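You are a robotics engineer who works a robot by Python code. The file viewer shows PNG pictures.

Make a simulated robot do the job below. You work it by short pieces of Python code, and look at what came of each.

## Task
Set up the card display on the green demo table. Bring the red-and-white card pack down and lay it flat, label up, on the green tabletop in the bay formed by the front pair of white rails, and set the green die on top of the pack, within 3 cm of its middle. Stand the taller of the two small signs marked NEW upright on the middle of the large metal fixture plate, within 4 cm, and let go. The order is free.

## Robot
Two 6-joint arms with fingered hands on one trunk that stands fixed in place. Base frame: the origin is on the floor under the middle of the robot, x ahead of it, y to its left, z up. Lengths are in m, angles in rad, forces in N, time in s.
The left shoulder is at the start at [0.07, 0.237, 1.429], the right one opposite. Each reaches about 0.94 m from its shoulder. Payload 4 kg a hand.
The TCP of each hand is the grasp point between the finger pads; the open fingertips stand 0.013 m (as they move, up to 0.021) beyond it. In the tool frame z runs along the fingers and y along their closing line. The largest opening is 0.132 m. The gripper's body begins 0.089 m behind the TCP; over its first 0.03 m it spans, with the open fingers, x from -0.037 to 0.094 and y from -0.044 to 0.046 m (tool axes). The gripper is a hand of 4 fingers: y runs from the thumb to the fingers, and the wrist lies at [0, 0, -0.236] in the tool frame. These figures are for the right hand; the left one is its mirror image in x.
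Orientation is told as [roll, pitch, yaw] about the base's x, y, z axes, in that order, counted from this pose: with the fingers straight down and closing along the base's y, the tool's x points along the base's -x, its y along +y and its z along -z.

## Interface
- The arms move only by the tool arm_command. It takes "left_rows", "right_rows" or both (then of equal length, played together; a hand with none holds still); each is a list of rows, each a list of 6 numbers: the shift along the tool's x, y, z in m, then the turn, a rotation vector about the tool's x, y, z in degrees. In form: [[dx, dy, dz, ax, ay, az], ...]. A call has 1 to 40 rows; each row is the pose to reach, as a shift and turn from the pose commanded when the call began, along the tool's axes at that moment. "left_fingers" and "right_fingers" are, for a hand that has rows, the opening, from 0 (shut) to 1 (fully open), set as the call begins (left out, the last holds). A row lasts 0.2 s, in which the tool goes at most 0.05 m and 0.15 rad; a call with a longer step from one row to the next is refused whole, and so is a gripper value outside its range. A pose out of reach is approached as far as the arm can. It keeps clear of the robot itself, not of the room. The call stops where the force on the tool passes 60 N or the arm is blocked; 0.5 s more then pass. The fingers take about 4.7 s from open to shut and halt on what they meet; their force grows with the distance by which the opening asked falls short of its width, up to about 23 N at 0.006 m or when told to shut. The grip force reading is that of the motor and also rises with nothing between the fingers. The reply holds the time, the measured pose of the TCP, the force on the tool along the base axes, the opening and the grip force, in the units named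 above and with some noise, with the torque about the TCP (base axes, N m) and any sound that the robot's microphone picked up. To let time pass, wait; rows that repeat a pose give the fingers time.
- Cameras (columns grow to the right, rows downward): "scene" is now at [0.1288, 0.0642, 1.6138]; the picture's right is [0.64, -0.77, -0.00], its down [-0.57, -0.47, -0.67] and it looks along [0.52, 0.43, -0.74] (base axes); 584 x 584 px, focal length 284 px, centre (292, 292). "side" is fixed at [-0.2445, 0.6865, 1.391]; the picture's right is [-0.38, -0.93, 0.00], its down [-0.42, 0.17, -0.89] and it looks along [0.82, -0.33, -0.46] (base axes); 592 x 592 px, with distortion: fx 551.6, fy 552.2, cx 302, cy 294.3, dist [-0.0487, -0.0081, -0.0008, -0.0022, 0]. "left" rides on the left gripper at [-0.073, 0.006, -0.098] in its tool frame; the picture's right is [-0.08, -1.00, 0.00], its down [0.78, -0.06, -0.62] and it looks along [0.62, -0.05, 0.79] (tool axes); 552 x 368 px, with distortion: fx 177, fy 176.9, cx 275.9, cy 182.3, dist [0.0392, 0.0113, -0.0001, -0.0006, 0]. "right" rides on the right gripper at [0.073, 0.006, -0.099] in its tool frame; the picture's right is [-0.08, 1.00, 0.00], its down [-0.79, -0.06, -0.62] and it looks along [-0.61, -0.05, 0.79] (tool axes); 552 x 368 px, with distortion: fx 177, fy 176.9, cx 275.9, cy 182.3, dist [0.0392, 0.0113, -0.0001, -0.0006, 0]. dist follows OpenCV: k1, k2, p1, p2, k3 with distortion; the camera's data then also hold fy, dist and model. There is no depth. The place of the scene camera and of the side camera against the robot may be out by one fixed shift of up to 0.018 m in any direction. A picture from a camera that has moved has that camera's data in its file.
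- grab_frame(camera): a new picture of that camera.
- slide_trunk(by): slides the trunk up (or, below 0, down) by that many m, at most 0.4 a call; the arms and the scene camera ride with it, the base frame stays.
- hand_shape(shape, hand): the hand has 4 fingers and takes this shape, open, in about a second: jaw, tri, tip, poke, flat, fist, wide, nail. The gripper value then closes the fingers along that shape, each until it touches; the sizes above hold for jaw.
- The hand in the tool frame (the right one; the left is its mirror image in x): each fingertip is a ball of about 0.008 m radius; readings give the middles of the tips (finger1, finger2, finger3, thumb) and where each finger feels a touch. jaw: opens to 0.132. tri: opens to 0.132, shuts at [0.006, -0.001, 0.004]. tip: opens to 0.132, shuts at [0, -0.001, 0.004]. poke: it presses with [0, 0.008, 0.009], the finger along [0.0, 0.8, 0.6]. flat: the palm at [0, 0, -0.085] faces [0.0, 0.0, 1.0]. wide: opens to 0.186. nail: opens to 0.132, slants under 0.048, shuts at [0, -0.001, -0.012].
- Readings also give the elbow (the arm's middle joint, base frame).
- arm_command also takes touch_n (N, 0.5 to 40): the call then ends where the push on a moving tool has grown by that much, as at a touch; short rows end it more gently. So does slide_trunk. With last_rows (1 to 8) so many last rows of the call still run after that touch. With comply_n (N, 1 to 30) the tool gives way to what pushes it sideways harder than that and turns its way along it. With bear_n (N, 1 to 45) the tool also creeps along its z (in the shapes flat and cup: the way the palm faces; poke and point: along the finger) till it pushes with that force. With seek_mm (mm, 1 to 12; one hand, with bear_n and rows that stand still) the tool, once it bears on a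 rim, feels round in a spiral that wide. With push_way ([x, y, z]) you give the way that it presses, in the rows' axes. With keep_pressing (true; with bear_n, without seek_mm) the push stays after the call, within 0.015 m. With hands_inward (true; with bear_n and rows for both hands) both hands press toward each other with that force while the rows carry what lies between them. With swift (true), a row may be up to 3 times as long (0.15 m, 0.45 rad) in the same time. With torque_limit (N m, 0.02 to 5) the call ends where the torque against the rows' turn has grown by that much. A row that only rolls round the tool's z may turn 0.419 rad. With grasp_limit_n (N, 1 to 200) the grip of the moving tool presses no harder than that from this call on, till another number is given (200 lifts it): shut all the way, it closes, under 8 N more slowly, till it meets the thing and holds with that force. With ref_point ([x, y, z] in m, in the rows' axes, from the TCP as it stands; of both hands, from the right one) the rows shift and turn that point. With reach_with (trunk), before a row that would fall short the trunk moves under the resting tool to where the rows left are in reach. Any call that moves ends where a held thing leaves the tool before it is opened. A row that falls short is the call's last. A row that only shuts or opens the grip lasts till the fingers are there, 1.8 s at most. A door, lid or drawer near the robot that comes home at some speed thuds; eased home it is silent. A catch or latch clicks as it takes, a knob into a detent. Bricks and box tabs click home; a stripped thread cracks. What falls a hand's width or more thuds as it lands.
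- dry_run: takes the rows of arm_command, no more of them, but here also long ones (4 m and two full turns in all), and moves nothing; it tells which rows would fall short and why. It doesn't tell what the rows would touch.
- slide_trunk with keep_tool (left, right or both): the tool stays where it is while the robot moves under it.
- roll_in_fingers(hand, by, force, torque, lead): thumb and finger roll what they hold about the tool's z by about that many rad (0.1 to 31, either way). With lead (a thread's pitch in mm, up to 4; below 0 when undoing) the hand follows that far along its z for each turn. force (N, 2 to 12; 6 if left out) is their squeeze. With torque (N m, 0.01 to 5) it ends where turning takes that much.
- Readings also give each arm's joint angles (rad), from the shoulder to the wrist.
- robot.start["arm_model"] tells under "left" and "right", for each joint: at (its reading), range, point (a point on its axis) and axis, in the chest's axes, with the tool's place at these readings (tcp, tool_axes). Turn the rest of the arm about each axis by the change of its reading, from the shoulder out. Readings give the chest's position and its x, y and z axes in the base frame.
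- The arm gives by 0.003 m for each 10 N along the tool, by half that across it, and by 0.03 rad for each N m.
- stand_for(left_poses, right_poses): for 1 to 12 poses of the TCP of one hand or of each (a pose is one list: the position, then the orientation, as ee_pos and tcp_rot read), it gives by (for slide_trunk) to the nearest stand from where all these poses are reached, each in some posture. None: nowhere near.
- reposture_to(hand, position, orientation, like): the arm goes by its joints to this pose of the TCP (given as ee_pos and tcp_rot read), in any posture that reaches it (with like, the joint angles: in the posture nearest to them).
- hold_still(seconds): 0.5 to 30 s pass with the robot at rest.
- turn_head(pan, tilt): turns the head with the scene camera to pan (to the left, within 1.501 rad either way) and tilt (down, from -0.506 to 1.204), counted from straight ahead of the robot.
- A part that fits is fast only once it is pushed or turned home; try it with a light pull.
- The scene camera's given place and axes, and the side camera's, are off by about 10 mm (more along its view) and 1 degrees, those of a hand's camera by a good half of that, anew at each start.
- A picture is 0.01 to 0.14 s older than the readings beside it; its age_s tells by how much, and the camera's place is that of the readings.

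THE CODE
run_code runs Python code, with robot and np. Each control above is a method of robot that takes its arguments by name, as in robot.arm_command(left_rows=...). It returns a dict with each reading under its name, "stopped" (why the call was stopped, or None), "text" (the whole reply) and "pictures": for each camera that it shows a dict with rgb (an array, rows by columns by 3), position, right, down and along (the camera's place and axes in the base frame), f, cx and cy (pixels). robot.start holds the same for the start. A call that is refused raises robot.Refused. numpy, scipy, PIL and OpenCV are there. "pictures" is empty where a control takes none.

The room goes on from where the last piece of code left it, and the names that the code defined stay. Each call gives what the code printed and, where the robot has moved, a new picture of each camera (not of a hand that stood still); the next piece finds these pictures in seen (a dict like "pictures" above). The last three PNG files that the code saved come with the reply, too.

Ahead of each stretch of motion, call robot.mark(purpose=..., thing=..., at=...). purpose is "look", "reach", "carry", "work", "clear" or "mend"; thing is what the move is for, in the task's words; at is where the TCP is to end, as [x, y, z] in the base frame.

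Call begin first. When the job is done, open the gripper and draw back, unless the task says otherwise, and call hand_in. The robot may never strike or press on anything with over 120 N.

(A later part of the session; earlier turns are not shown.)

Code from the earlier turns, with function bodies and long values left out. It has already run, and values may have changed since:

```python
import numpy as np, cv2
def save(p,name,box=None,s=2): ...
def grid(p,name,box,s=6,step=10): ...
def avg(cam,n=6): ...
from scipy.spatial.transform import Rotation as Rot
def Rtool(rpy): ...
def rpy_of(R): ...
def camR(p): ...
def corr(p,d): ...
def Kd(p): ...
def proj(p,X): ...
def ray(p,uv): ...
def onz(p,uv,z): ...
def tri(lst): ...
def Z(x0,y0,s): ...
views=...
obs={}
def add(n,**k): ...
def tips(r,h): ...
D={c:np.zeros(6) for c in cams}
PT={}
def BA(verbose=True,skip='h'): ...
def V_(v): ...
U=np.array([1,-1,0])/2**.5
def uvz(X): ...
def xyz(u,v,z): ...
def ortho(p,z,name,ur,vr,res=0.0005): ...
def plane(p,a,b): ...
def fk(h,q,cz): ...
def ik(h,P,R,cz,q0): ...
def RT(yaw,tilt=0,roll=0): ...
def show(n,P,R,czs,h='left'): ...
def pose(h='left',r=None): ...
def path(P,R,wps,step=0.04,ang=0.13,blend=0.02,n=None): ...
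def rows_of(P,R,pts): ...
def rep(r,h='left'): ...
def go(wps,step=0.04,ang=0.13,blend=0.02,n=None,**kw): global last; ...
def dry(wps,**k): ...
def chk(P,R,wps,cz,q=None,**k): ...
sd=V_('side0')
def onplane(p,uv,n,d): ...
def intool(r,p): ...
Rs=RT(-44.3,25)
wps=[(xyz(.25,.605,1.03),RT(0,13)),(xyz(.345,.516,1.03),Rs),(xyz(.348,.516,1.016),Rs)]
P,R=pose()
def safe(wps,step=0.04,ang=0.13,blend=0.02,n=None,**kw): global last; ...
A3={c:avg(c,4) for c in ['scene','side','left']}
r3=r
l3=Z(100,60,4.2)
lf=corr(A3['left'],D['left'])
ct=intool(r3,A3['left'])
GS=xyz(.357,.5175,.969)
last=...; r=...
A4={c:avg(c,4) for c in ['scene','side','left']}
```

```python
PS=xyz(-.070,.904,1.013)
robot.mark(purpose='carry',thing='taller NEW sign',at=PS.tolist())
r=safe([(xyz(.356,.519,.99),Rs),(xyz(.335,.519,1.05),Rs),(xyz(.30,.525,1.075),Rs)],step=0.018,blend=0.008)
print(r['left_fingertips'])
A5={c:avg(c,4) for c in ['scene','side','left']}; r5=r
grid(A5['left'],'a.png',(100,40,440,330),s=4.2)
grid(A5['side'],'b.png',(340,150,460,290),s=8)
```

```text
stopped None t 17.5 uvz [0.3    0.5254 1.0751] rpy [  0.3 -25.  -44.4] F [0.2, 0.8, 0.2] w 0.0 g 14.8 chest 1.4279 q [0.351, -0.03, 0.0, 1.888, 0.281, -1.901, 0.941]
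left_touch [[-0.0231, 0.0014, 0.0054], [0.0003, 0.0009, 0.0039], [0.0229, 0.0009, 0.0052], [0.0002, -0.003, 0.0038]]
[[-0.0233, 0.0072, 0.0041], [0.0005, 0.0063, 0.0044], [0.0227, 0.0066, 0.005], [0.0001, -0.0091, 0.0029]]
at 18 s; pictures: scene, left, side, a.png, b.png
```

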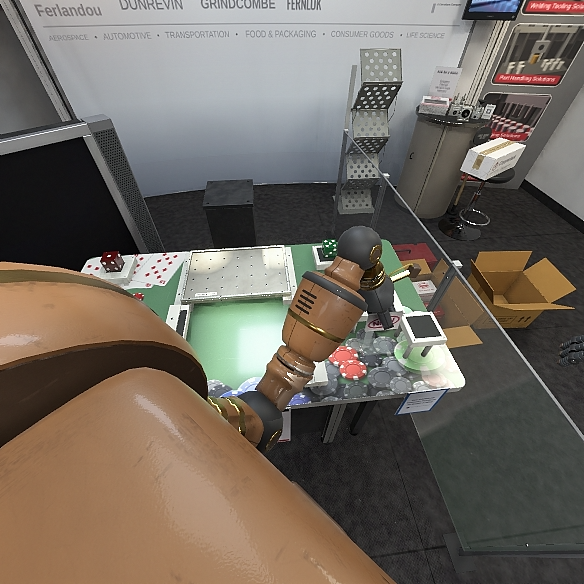

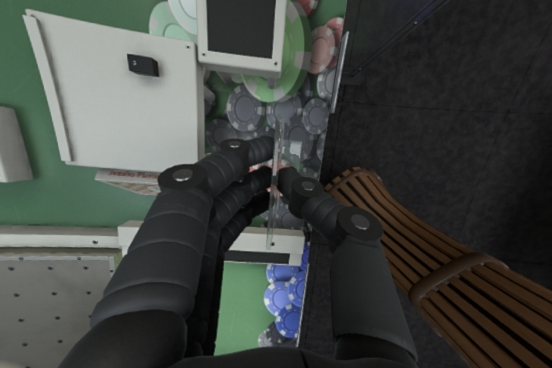

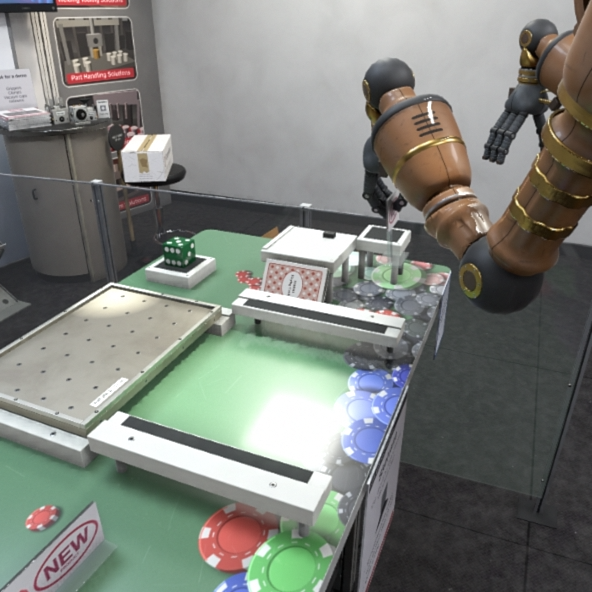

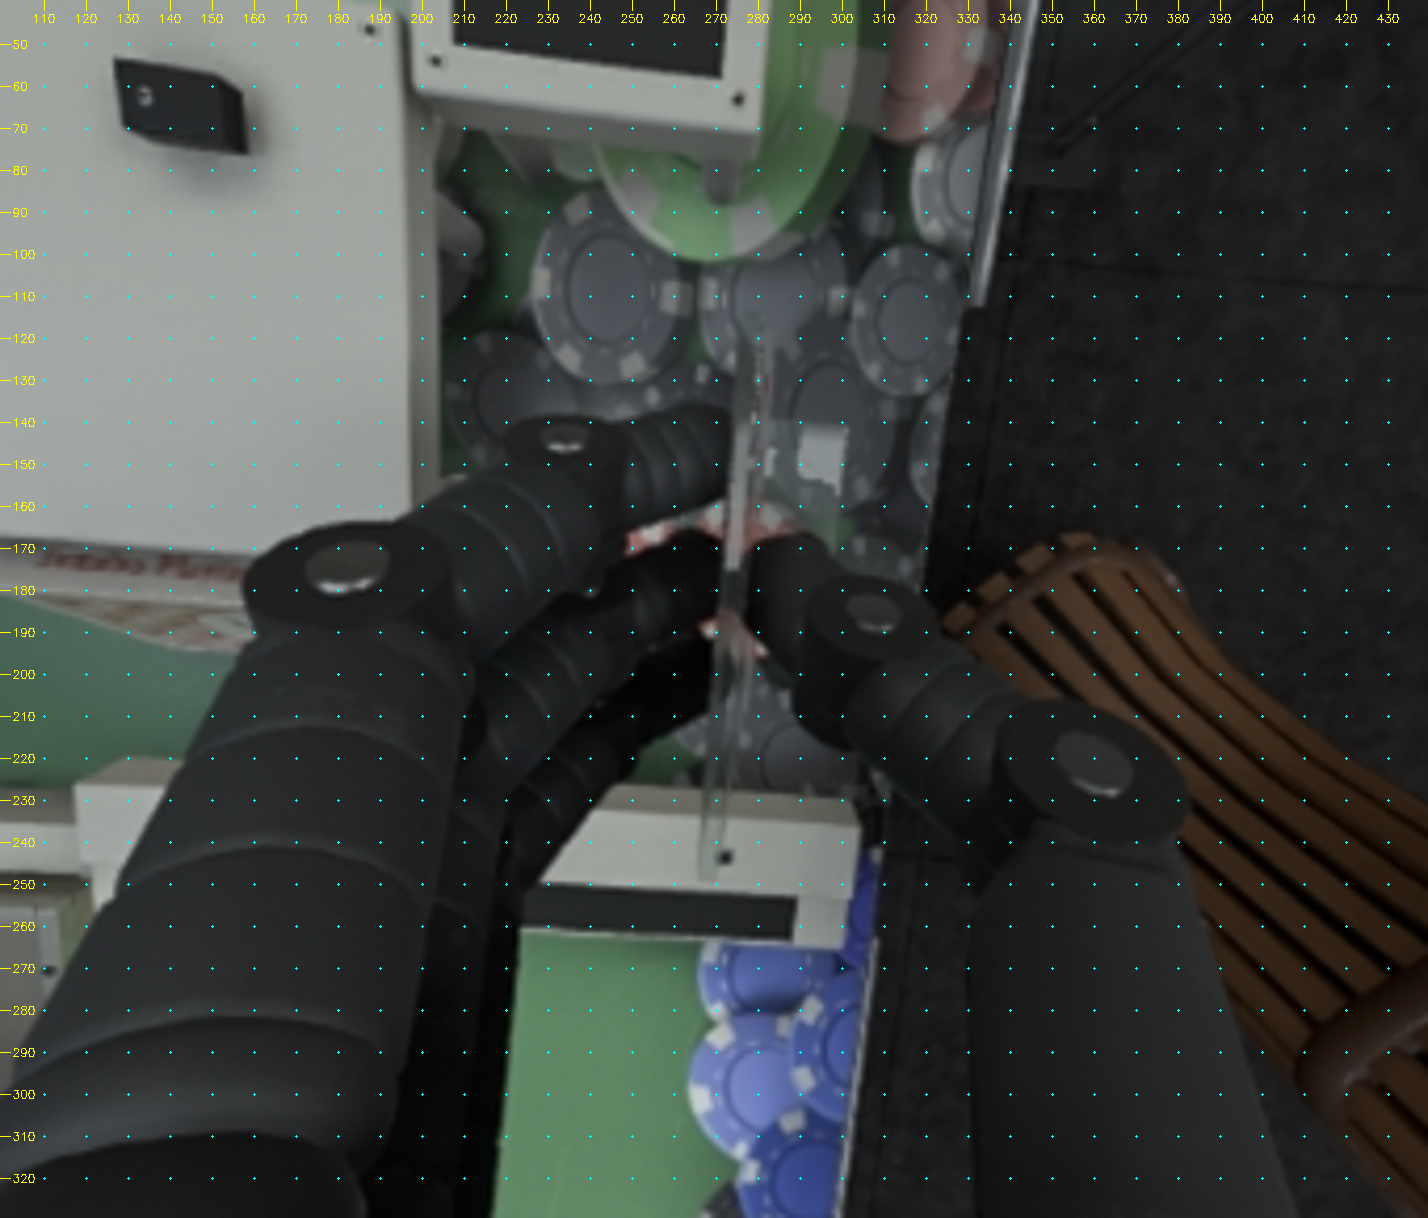

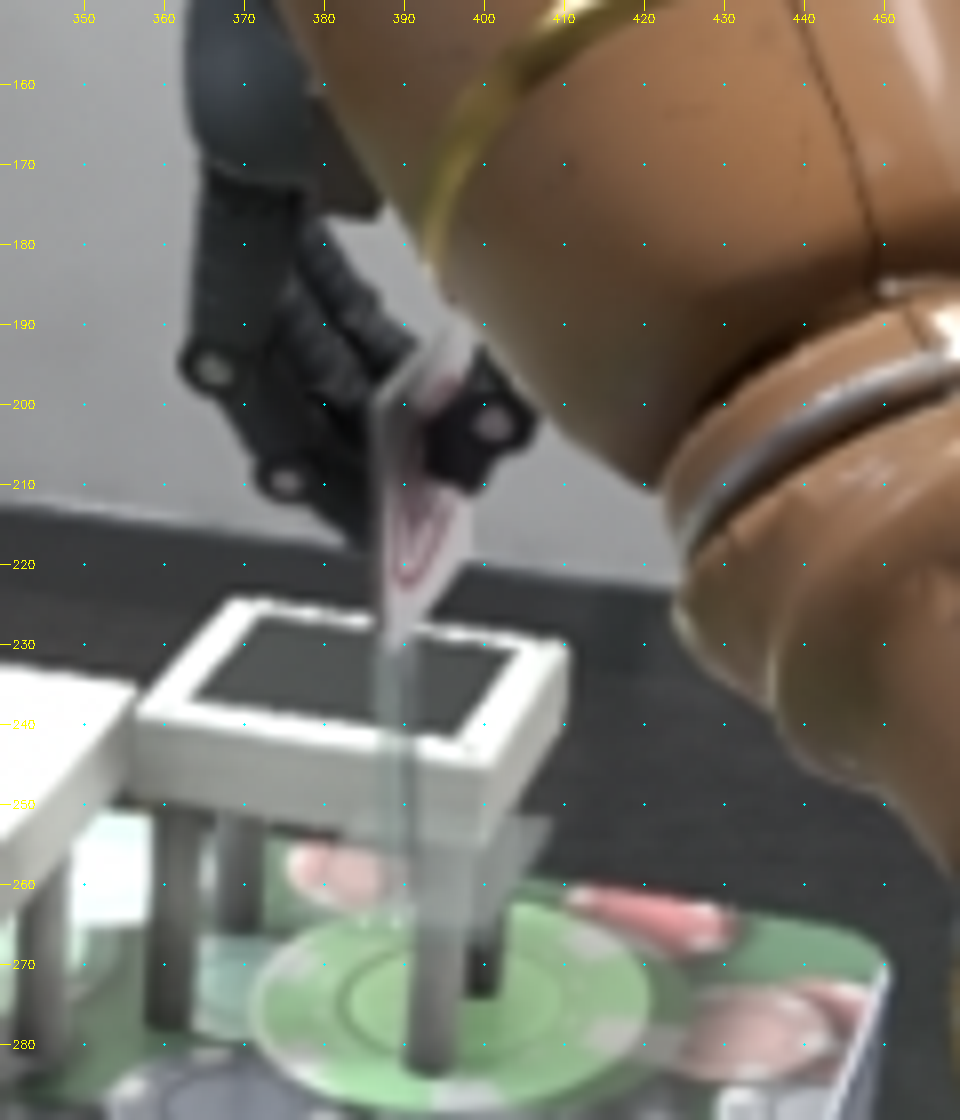

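```python
s5=Z(340,150,8)
e=[uvz(onplane(sd,s5(*a),U,.2595)) for a in [(376,403),(381,650),(387,915)]];print(e,np.degrees(np.arctan2(e[2][1]-e[0][1],e[0][2]-e[2][2])))
print('base corners',[uvz(onplane(sd,s5(*a),U,u)) for a,u in [((552,820),.337),((485,925),.262)]])
def about(ax,deg): return Rot.from_rotvec(np.array(ax)*np.radians(deg)).as_matrix()
Rs2=about(U,6)@RT(-45,25)
wps=[(xyz(.19,.575,1.075),about(U,2)@Rs),(xyz(-.055,.885,1.065),Rs2),(xyz(-.070,.904,1.028),Rs2)]
P,R=pose();chk(P,R,wps+[(PS,Rs2)],1.428,blend=0.01)
dry(wps+[(PS-[0,0,.005],Rs2)])
```

```text
[array([0.2595, 0.5253, 1.0943]), array([0.2595, 0.5204, 1.0382]), array([0.2595, 0.5147, 0.975 ])] -5.100524897308902
base corners [array([0.337 , 0.4936, 0.972 ]), array([0.262 , 0.4925, 0.9752])]
[0.288 0.531 1.075] err 0.0000 [ 0.34  0.01  1.9   0.32 -1.9   0.95] elbow [-0.015  0.325  1.101]
[0.265 0.541 1.075] err 0.0000 [ 0.32  0.1   1.94  0.41 -1.89  0.98] elbow [-0.043  0.341  1.099]
[0.23  0.557 1.075] err 0.0000 [ 0.27  0.24  1.97  0.55 -1.86  1.03] elbow [-0.09   0.366  1.102]
[0.196 0.573 1.075] err 0.0000 [ 0.23  0.4   2.    0.69 -1.79  1.08] elbow [-0.142  0.39   1.114]
[0.17  0.601 1.074] err 0.0000 [ 0.21  0.54  1.96  0.82 -1.71  1.08] elbow [-0.181  0.414  1.134]
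[0.146 0.631 1.073] err 0.0000 [ 0.2   0.66  1.91  0.92 -1.63  1.06] elbow [-0.211  0.434  1.157]
[0.122 0.661 1.072] err 0.0000 [ 0.19  0.76  1.84  1.01 -1.55  1.01] elbow [-0.235  0.449  1.179]
[0.098 0.691 1.071] err 0.0000 [ 0.19  0.84  1.76  1.08 -1.49  0.95] elbow [-0.253  0.46   1.199]
[0.075 0.721 1.07 ] err 0.0000 [ 0.2   0.9   1.66  1.15 -1.45  0.87] elbow [-0.263  0.468  1.216]
[0.051 0.751 1.069] err 0.0000 [ 0.22  0.94  1.56  1.19 -1.42  0.77] elbow [-0.268  0.476  1.228]
[0.027 0.781 1.068] err 0.0000 [ 0.26  0.96  1.44  1.22 -1.42  0.67] elbow [-0.266  0.483  1.237]
[0.003 0.811 1.067] err 0.0000 [ 0.32  0.96  1.31  1.23 -1.43  0.55] elbow [-0.258  0.492  1.244]
[-0.02   0.841  1.066] err 0.0000 [ 0.41  0.95  1.15  1.21 -1.45  0.43] elbow [-0.245  0.503  1.25 ]
[-0.044  0.871  1.065] err 0.0000 [ 0.53  0.93  0.96  1.16 -1.47  0.28] elbow [-0.224  0.517  1.26 ]
[-0.062  0.894  1.047] err 0.0000 [ 0.67  0.89  0.72  1.07 -1.45  0.12] elbow [-0.198  0.531  1.271]
[-0.069  0.903  1.025] err 0.0000 [ 0.77  0.86  0.53  1.01 -1.4   0.  ] elbow [-0.177  0.54   1.282]
[-0.07   0.904  1.013] err 0.0000 [ 0.81  0.84  0.44  0.98 -1.37 -0.05] elbow [-0.168  0.544  1.287]
every row is in reach
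left fingertips at the last pose, as now bent (base frame): [[0.609, 0.677, 1.014], [0.595, 0.692, 1.004], [0.58, 0.707, 0.995], [0.583, 0.681, 1.005]]
at 18 s; pictures: scene, side
```

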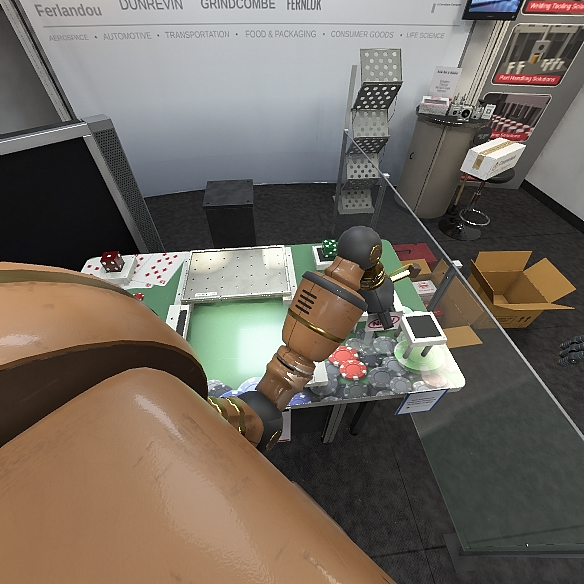

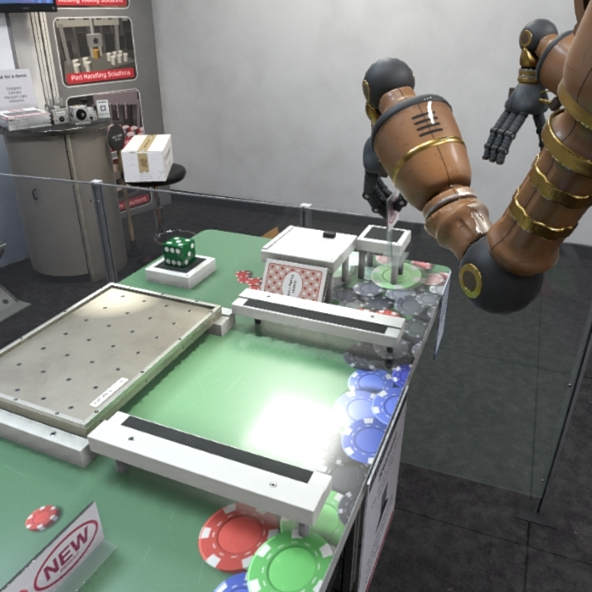

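```python
Rs2=about(U,5.3)@RT(-45,25)
wps=[(xyz(.19,.575,1.075),about(U,2)@Rs),(xyz(-.055,.885,1.065),Rs2),(xyz(-.070,.904,1.028),Rs2)]
robot.mark(purpose='carry',thing='taller NEW sign',at=PS.tolist())
r=safe(wps,step=0.028,blend=0.015)
A6={c:avg(c,4) for c in ['scene','side','left']}; r6=r
grid(A6['left'],'a.png',(60,0,500,330),s=3.2)
grid(A6['side'],'b.png',(20,230,170,370),s=8)
grid(A6['scene'],'c.png',(170,200,310,320),s=8)
```

```text
stopped None t 22.5 uvz [-0.071   0.9038  1.0305] rpy [  5.7 -24.7 -47.4] F [0.4, -0.2, -0.3] w 0.0 g 15.1 chest 1.4279 q [0.806, 0.855, 0.0, 0.499, 0.984, -1.417, -0.007]
left_touch [[-0.0232, 0.0009, 0.0037], [0.0002, 0.0016, 0.0049], [0.0223, -0.0002, 0.0056], [0.0, -0.0018, 0.0045]]
at 23 s; pictures: scene, left, side, a.png, b.png, c.png
```

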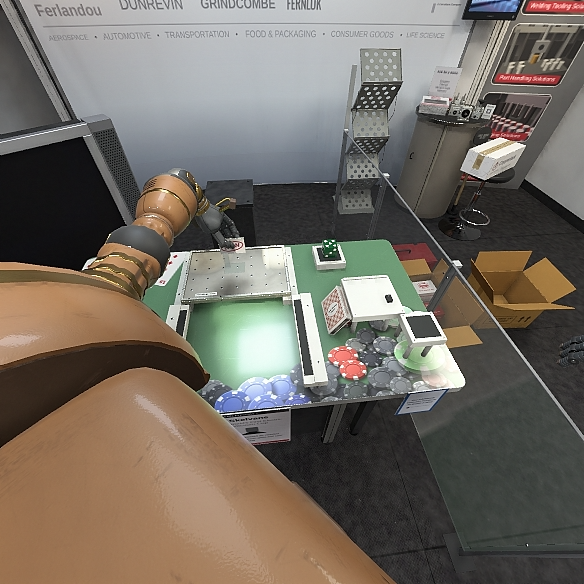

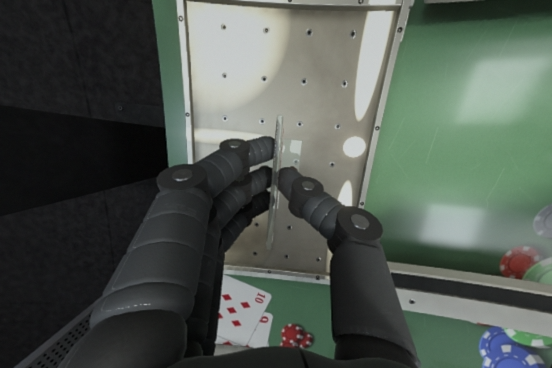

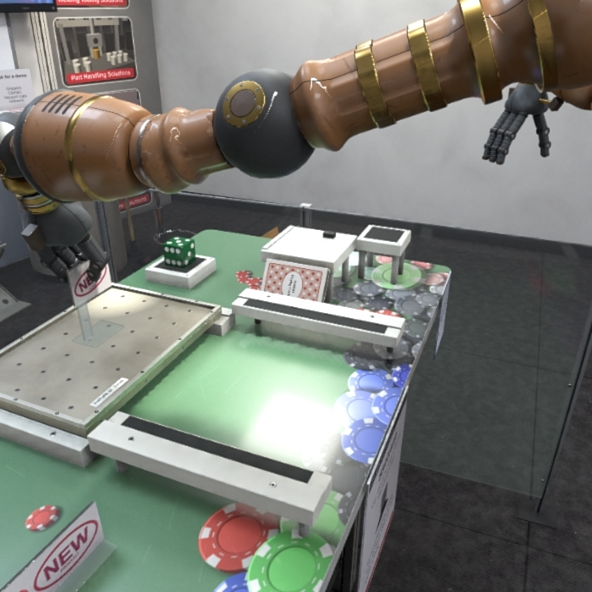

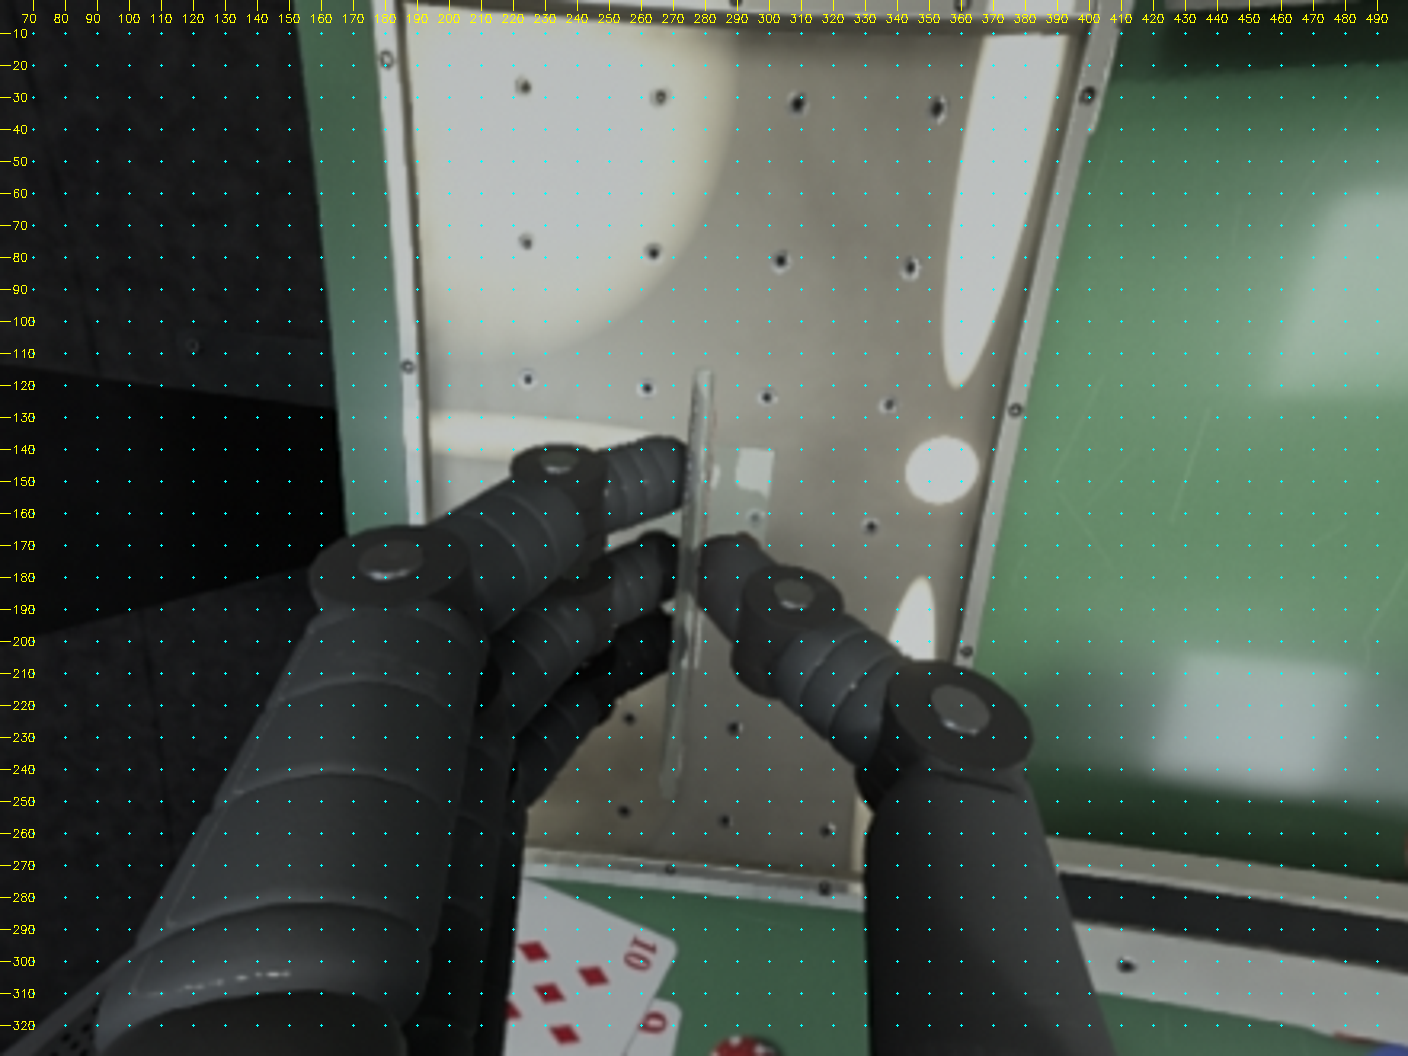

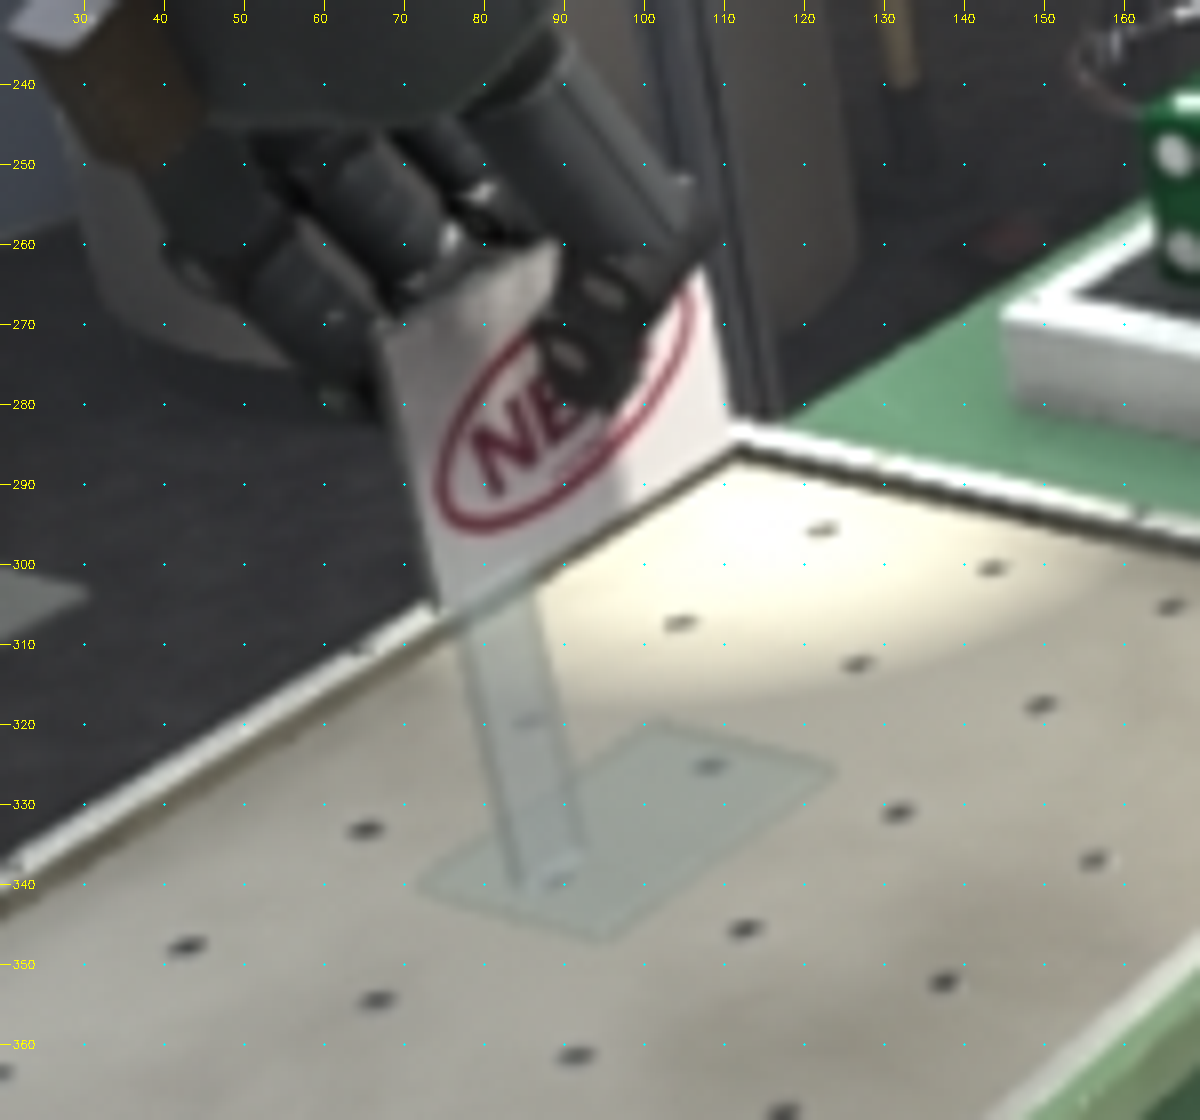

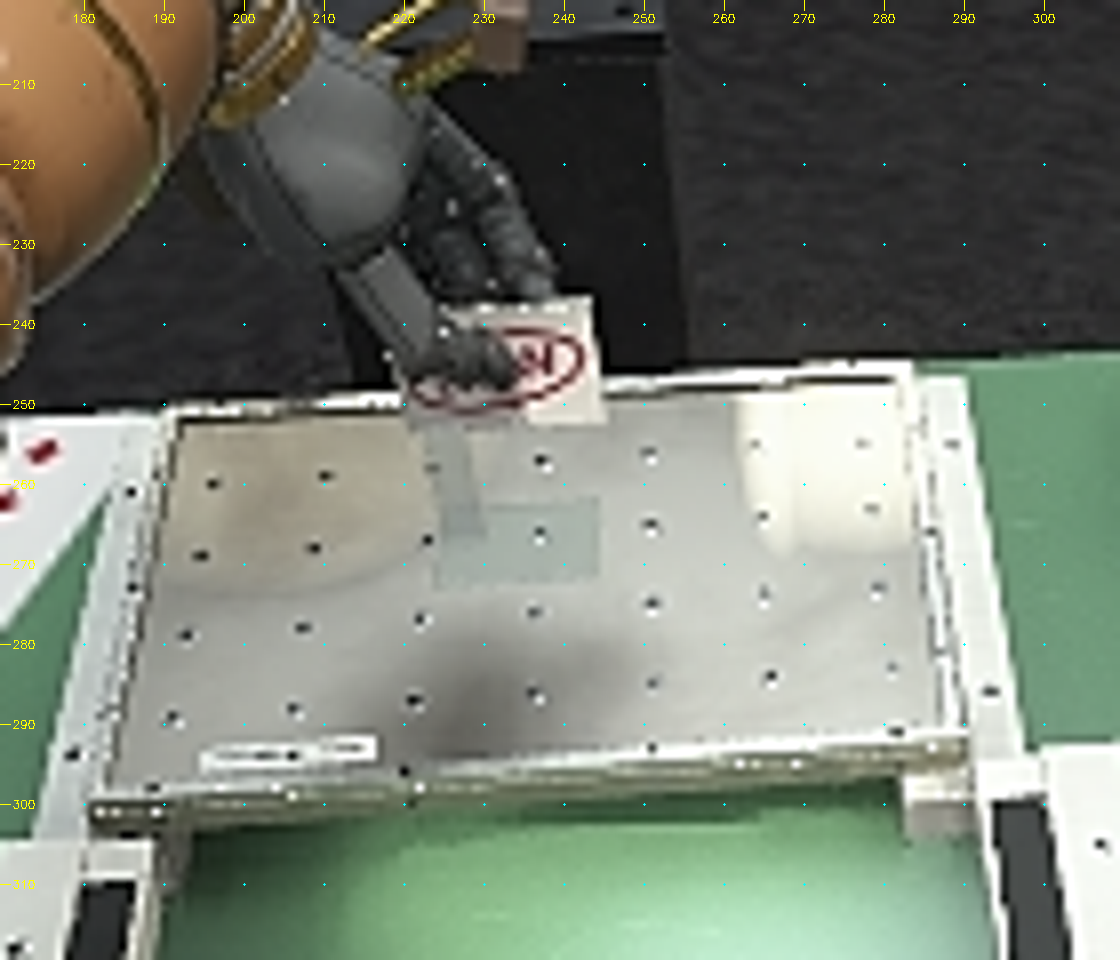

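```python
l6=Z(60,0,3.2);s6=Z(20,230,8);c6=Z(170,200,8);l4=Z(100,40,4.2)
views['left6']=('left',A6['left']);views['left3']=('left',A3['left']);views['left4']=('left',A4['left']);views['left5']=('left',A5['left'])
for n,a in dict(h06=(524,87),h16=(660,97),h26=(797,104),h36=(937,108),h05=(527,242),h15=(654,252),h25=(781,261),h35=(910,268),h04=(528,379),h14=(647,388),h24=(767,397),h34=(889,405),h33=(871,526),h11=(629,719),h21=(734,728),h10=(624,811),h20=(725,821)).items(): add(n,left6=l6(*a))
add('sqFL',left3=l3(312,80),left4=l4(165,133),left5=l4(455,42));add('sqNL',left3=l3(667,124),left4=l4(657,199),left5=l4(722,79));add('stScrNR',left3=l3(199,62),left5=l4(370,30));add('rrScrN',left3=l3(689,1001),left5=l4(725,857))
BA(False)
for n in PT:
    if n[0] in 'qr' or n[:2]=='st' or n[:3]=='die' or n in('h13','h23','chipA','h06','h10','sqNL'): print(n,uvz(PT[n]),[np.round(proj(V_(v),PT[n])[0]-uv,1).tolist() for v,uv in obs[n].items()])
sd=V_('side0');sc=corr(A6['scene'],D['scene'])
for a,b in [((415,886),(437,508)),((652,717),(598,497)),((839,767),(598,578)),((607,940),(435,589))]: print(uvz(tri([(sd,s6(*a)),(sc,c6(*b))])))
```

```text
scene [-0.0046  0.003   0.0212  0.011   0.0134  0.0019]
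side [0.0051 0.0069 0.0098 0.0046 0.0083 0.004 ]
left [ 0.0016 -0.0016 -0.0008  0.0017  0.0003 -0.0044]
right [ 0.0028 -0.0015 -0.0068  0.0016 -0.      0.0015]
[[1.3, 1.1], [1.1, 0.2], [1.2, 0.2], [0.4, -0.2], [0.6, 0.3], [0.6, -0.3], [0.0, 0.3], [0.1, -0.1], [-0.0, 0.6], [0.5, -0.8], [0.6, -0.9], [0.4, -0.3], [0.4, -0.7], [-0.1, -0.2], [0.1, 0.2], [0.9, 0.4], [0.3, -0.3], [0.5, -0.4], [0.7, -0.5], [0.3, 0.1]] 82.5045015275075
sqNL [0.4212 0.5379 0.9557] [[0.0, 0.1], [-0.8, -0.5], [-0.5, 0.2], [-1.1, 0.6], [0.5, 0.2], [0.4, 0.3], [-0.5, -0.1], [0.4, 0.1], [0.4, -0.4]]
stScrNR [0.4214 0.6329 0.9562] [[0.0, 0.1], [-0.8, -0.4], [-0.6, 0.5], [-0.1, -0.1], [0.3, -0.6]]
stScrNL [0.2807 0.633  0.9563] [[-0.3, 0.0], [0.2, -0.5], [-0.2, 0.1], [0.1, 0.1], [-0.1, 0.3], [0.1, -0.0]]
rrScrN [0.1553 0.5141 0.9207] [[-0.5, 0.1], [0.4, -0.0], [-0.7, -0.3], [0.6, 0.3], [-0.2, -0.3], [0.5, -0.1], [0.6, 0.2]]
rrScrF [0.1547 0.7085 0.9212] [[-0.0, 0.1], [0.1, -0.0], [0.5, -0.4], [-0.5, 0.0], [-0.1, -0.2]]
chipA [0.2424 0.5594 0.8595] [[-0.1, -0.1], [0.2, 0.0]]
dieTop [0.2798 0.984  0.9421] [[-0.0, 0.1], [-0.0, -0.0], [0.1, -0.0]]
dieP1 [0.2647 0.9971 0.9428] [[0.0, 0.2], [-0.1, -0.1], [0.0, 0.0]]
dieP2 [0.2936 0.9981 0.9424] [[0.0, -0.1], [0.1, 0.1], [-0.1, -0.2]]
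dieP3 [0.2938 0.9703 0.9423] [[0.0, -0.0], [0.0, 0.0], [-0.0, -0.0]]
dieP4 [0.2654 0.9692 0.9424] [[-0.0, 0.0], [-0.0, -0.0], [0.0, 0.0]]
h06 [0.0823 0.9832 0.9018] [[0.1, -0.2], [-0.2, 0.2], [0.3, -0.2]]
h10 [-0.2177  0.9333  0.9017] [[0.2, -0.0], [-0.0, -0.0], [0.1, 0.1]]
h13 [-0.0676  0.9335  0.9017] [[-0.1, 0.1], [-0.0, -0.1]]
h23 [-0.068   0.8826  0.9018] [[0.1, -0.2], [0.0, 0.2]]
qFB [0.2112 0.7603 0.872 ] [[0.2, 0.0], [-0.3, 0.1]]
qFT [0.2569 0.7606 0.9465] [[0.1, 0.0], [-0.1, 0.2]]
qFTb [0.2744 0.7606 0.9364] [[0.0, 0.0], [-0.1, 0.1]]
qNB [0.2113 0.6332 0.8707] [[0.1, 0.0], [-0.1, 0.1]]
qNT [0.2567 0.6324 0.9481] [[0.4, 0.4], [-0.3, 0.5], [-0.3, 0.2]]
rrFR [0.1722 0.7632 0.9192] [[0.1, -0.0], [-0.2, -0.2], [0.2, 0.1]]
stNL [0.2756 0.6259 0.9525] [[-0.5, -0.4], [0.4, -0.2], [0.1, -0.3]]
[-0.1091  0.926   0.9257]
[-0.0385  0.9264  0.9265]
[-0.0387  0.8773  0.9246]
[-0.1081  0.8783  0.9232]
at 23 s; pictures: none, as the robot has not moved
```

```python
P,R=pose()
PS=xyz(-.066,.908,1.010)
robot.mark(purpose='carry',thing='taller NEW sign',at=PS.tolist())
Rs3=about(U,-1.5)@R
r=safe([(xyz(-.066,.908,1.019),Rs3),(xyz(-.066,.908,1.007),Rs3)],step=0.004,blend=0.002,touch_n=1.5)
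print(r['text'])
A7={c:avg(c,3) for c in ['scene','side']}
grid(A7['side'],'b.png',(20,230,170,370),s=8)
grid(A7['scene'],'c.png',(170,200,310,320),s=8)
```

```text
left hand would fall short: row 5, 6, 7, 8, 9 (row 5: the arm is stretched; short by 0.004 m and 0.0 rad; the last pose is in reach with the trunk moved by -0.05 m; with reach_with the robot looks for a place from which the rows are in reach)
left fingertips at the last pose, as now bent (base frame): [[0.616, 0.676, 1.01], [0.601, 0.691, 1.001], [0.587, 0.706, 0.991], [0.59, 0.68, 1.001]]
Traceback (most recent call last):
  File "code24", line 6, in <module>
    r=safe([(xyz(-.066,.908,1.019),Rs3),(xyz(-.066,.908,1.007),Rs3)],step=0.004,blend=0.002,touch_n=1.5)
  File "code17", line 10, in safe
    if not t.startswith('every row'): print(t);raise SystemExit('not in reach')
                                               ^^^^^^^^^^^^^^^^^^^^^^^^^^^^^^^^
SystemExit: not in reach
at 23 s; pictures: scene, side
```

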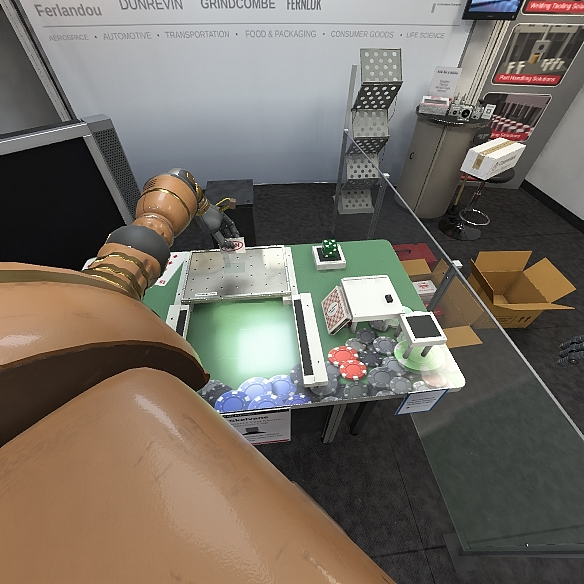

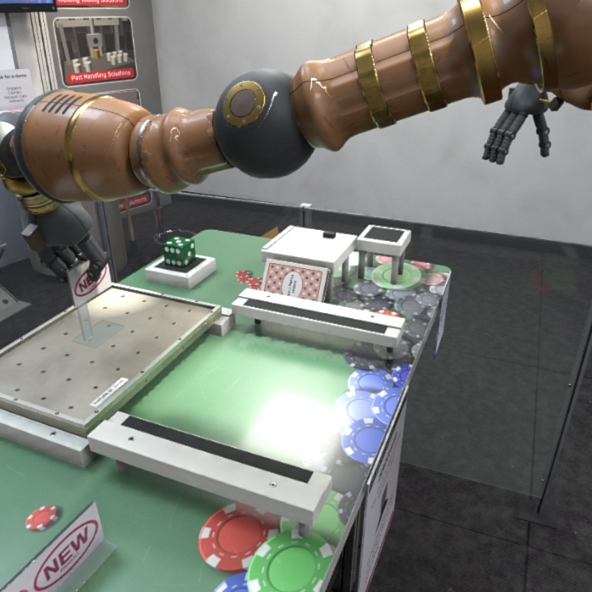

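```python
P,R=pose()
PS=xyz(-.068,.902,1.011)
robot.mark(purpose='carry',thing='taller NEW sign',at=PS.tolist())
r=safe([(xyz(-.068,.902,1.019),R),(xyz(-.068,.902,1.008),R)],step=0.004,blend=0.002,touch_n=1.5)
print(r['text'][-400:])
A7={c:avg(c,3) for c in ['scene','side']}
grid(A7['side'],'b.png',(20,230,170,370),s=8)
grid(A7['scene'],'c.png',(170,200,310,320),s=8)
```

```text
stopped stopped in row 8 (left hand): the force on the tool changed by as much as was asked; the commanded pose now lies on the row's line, as far along as the tool got t 24.7 uvz [-0.0664  0.9022  1.0089] rpy [  5.6 -24.6 -47.3] F [-0.2, 0.3, -0.6] w 0.0 g 14.8 chest 1.4279 q [0.831, 0.833, 0.0, 0.422, 0.963, -1.37, -0.047]
left_touch [[-0.0233, 0.0016, 0.0041], [-0.0001, 0.0011, 0.005], [0.0233, -0.0004, 0.0051], [-0.0004, -0.0021, 0.0045]]
urn about the tool's z of: [2.967, -2.967]
trunk travel left (down, up): [-0.911, 0.029]
chest position: [0.0012, -0.0004, 1.4279]
chest axes: [[1.0, 0.0, -0.0005], [0.0, 1.0, -0.0001], [0.0005, 0.0001, 1.0]]
head pan, tilt: [0.688, 0.836]
stopped in row 8 (left hand): the force on the tool changed by as much as was asked; the commanded pose now lies on the row's line, as far along as the tool got
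at 25 s; pictures: scene, left, side, b.png, c.png
```

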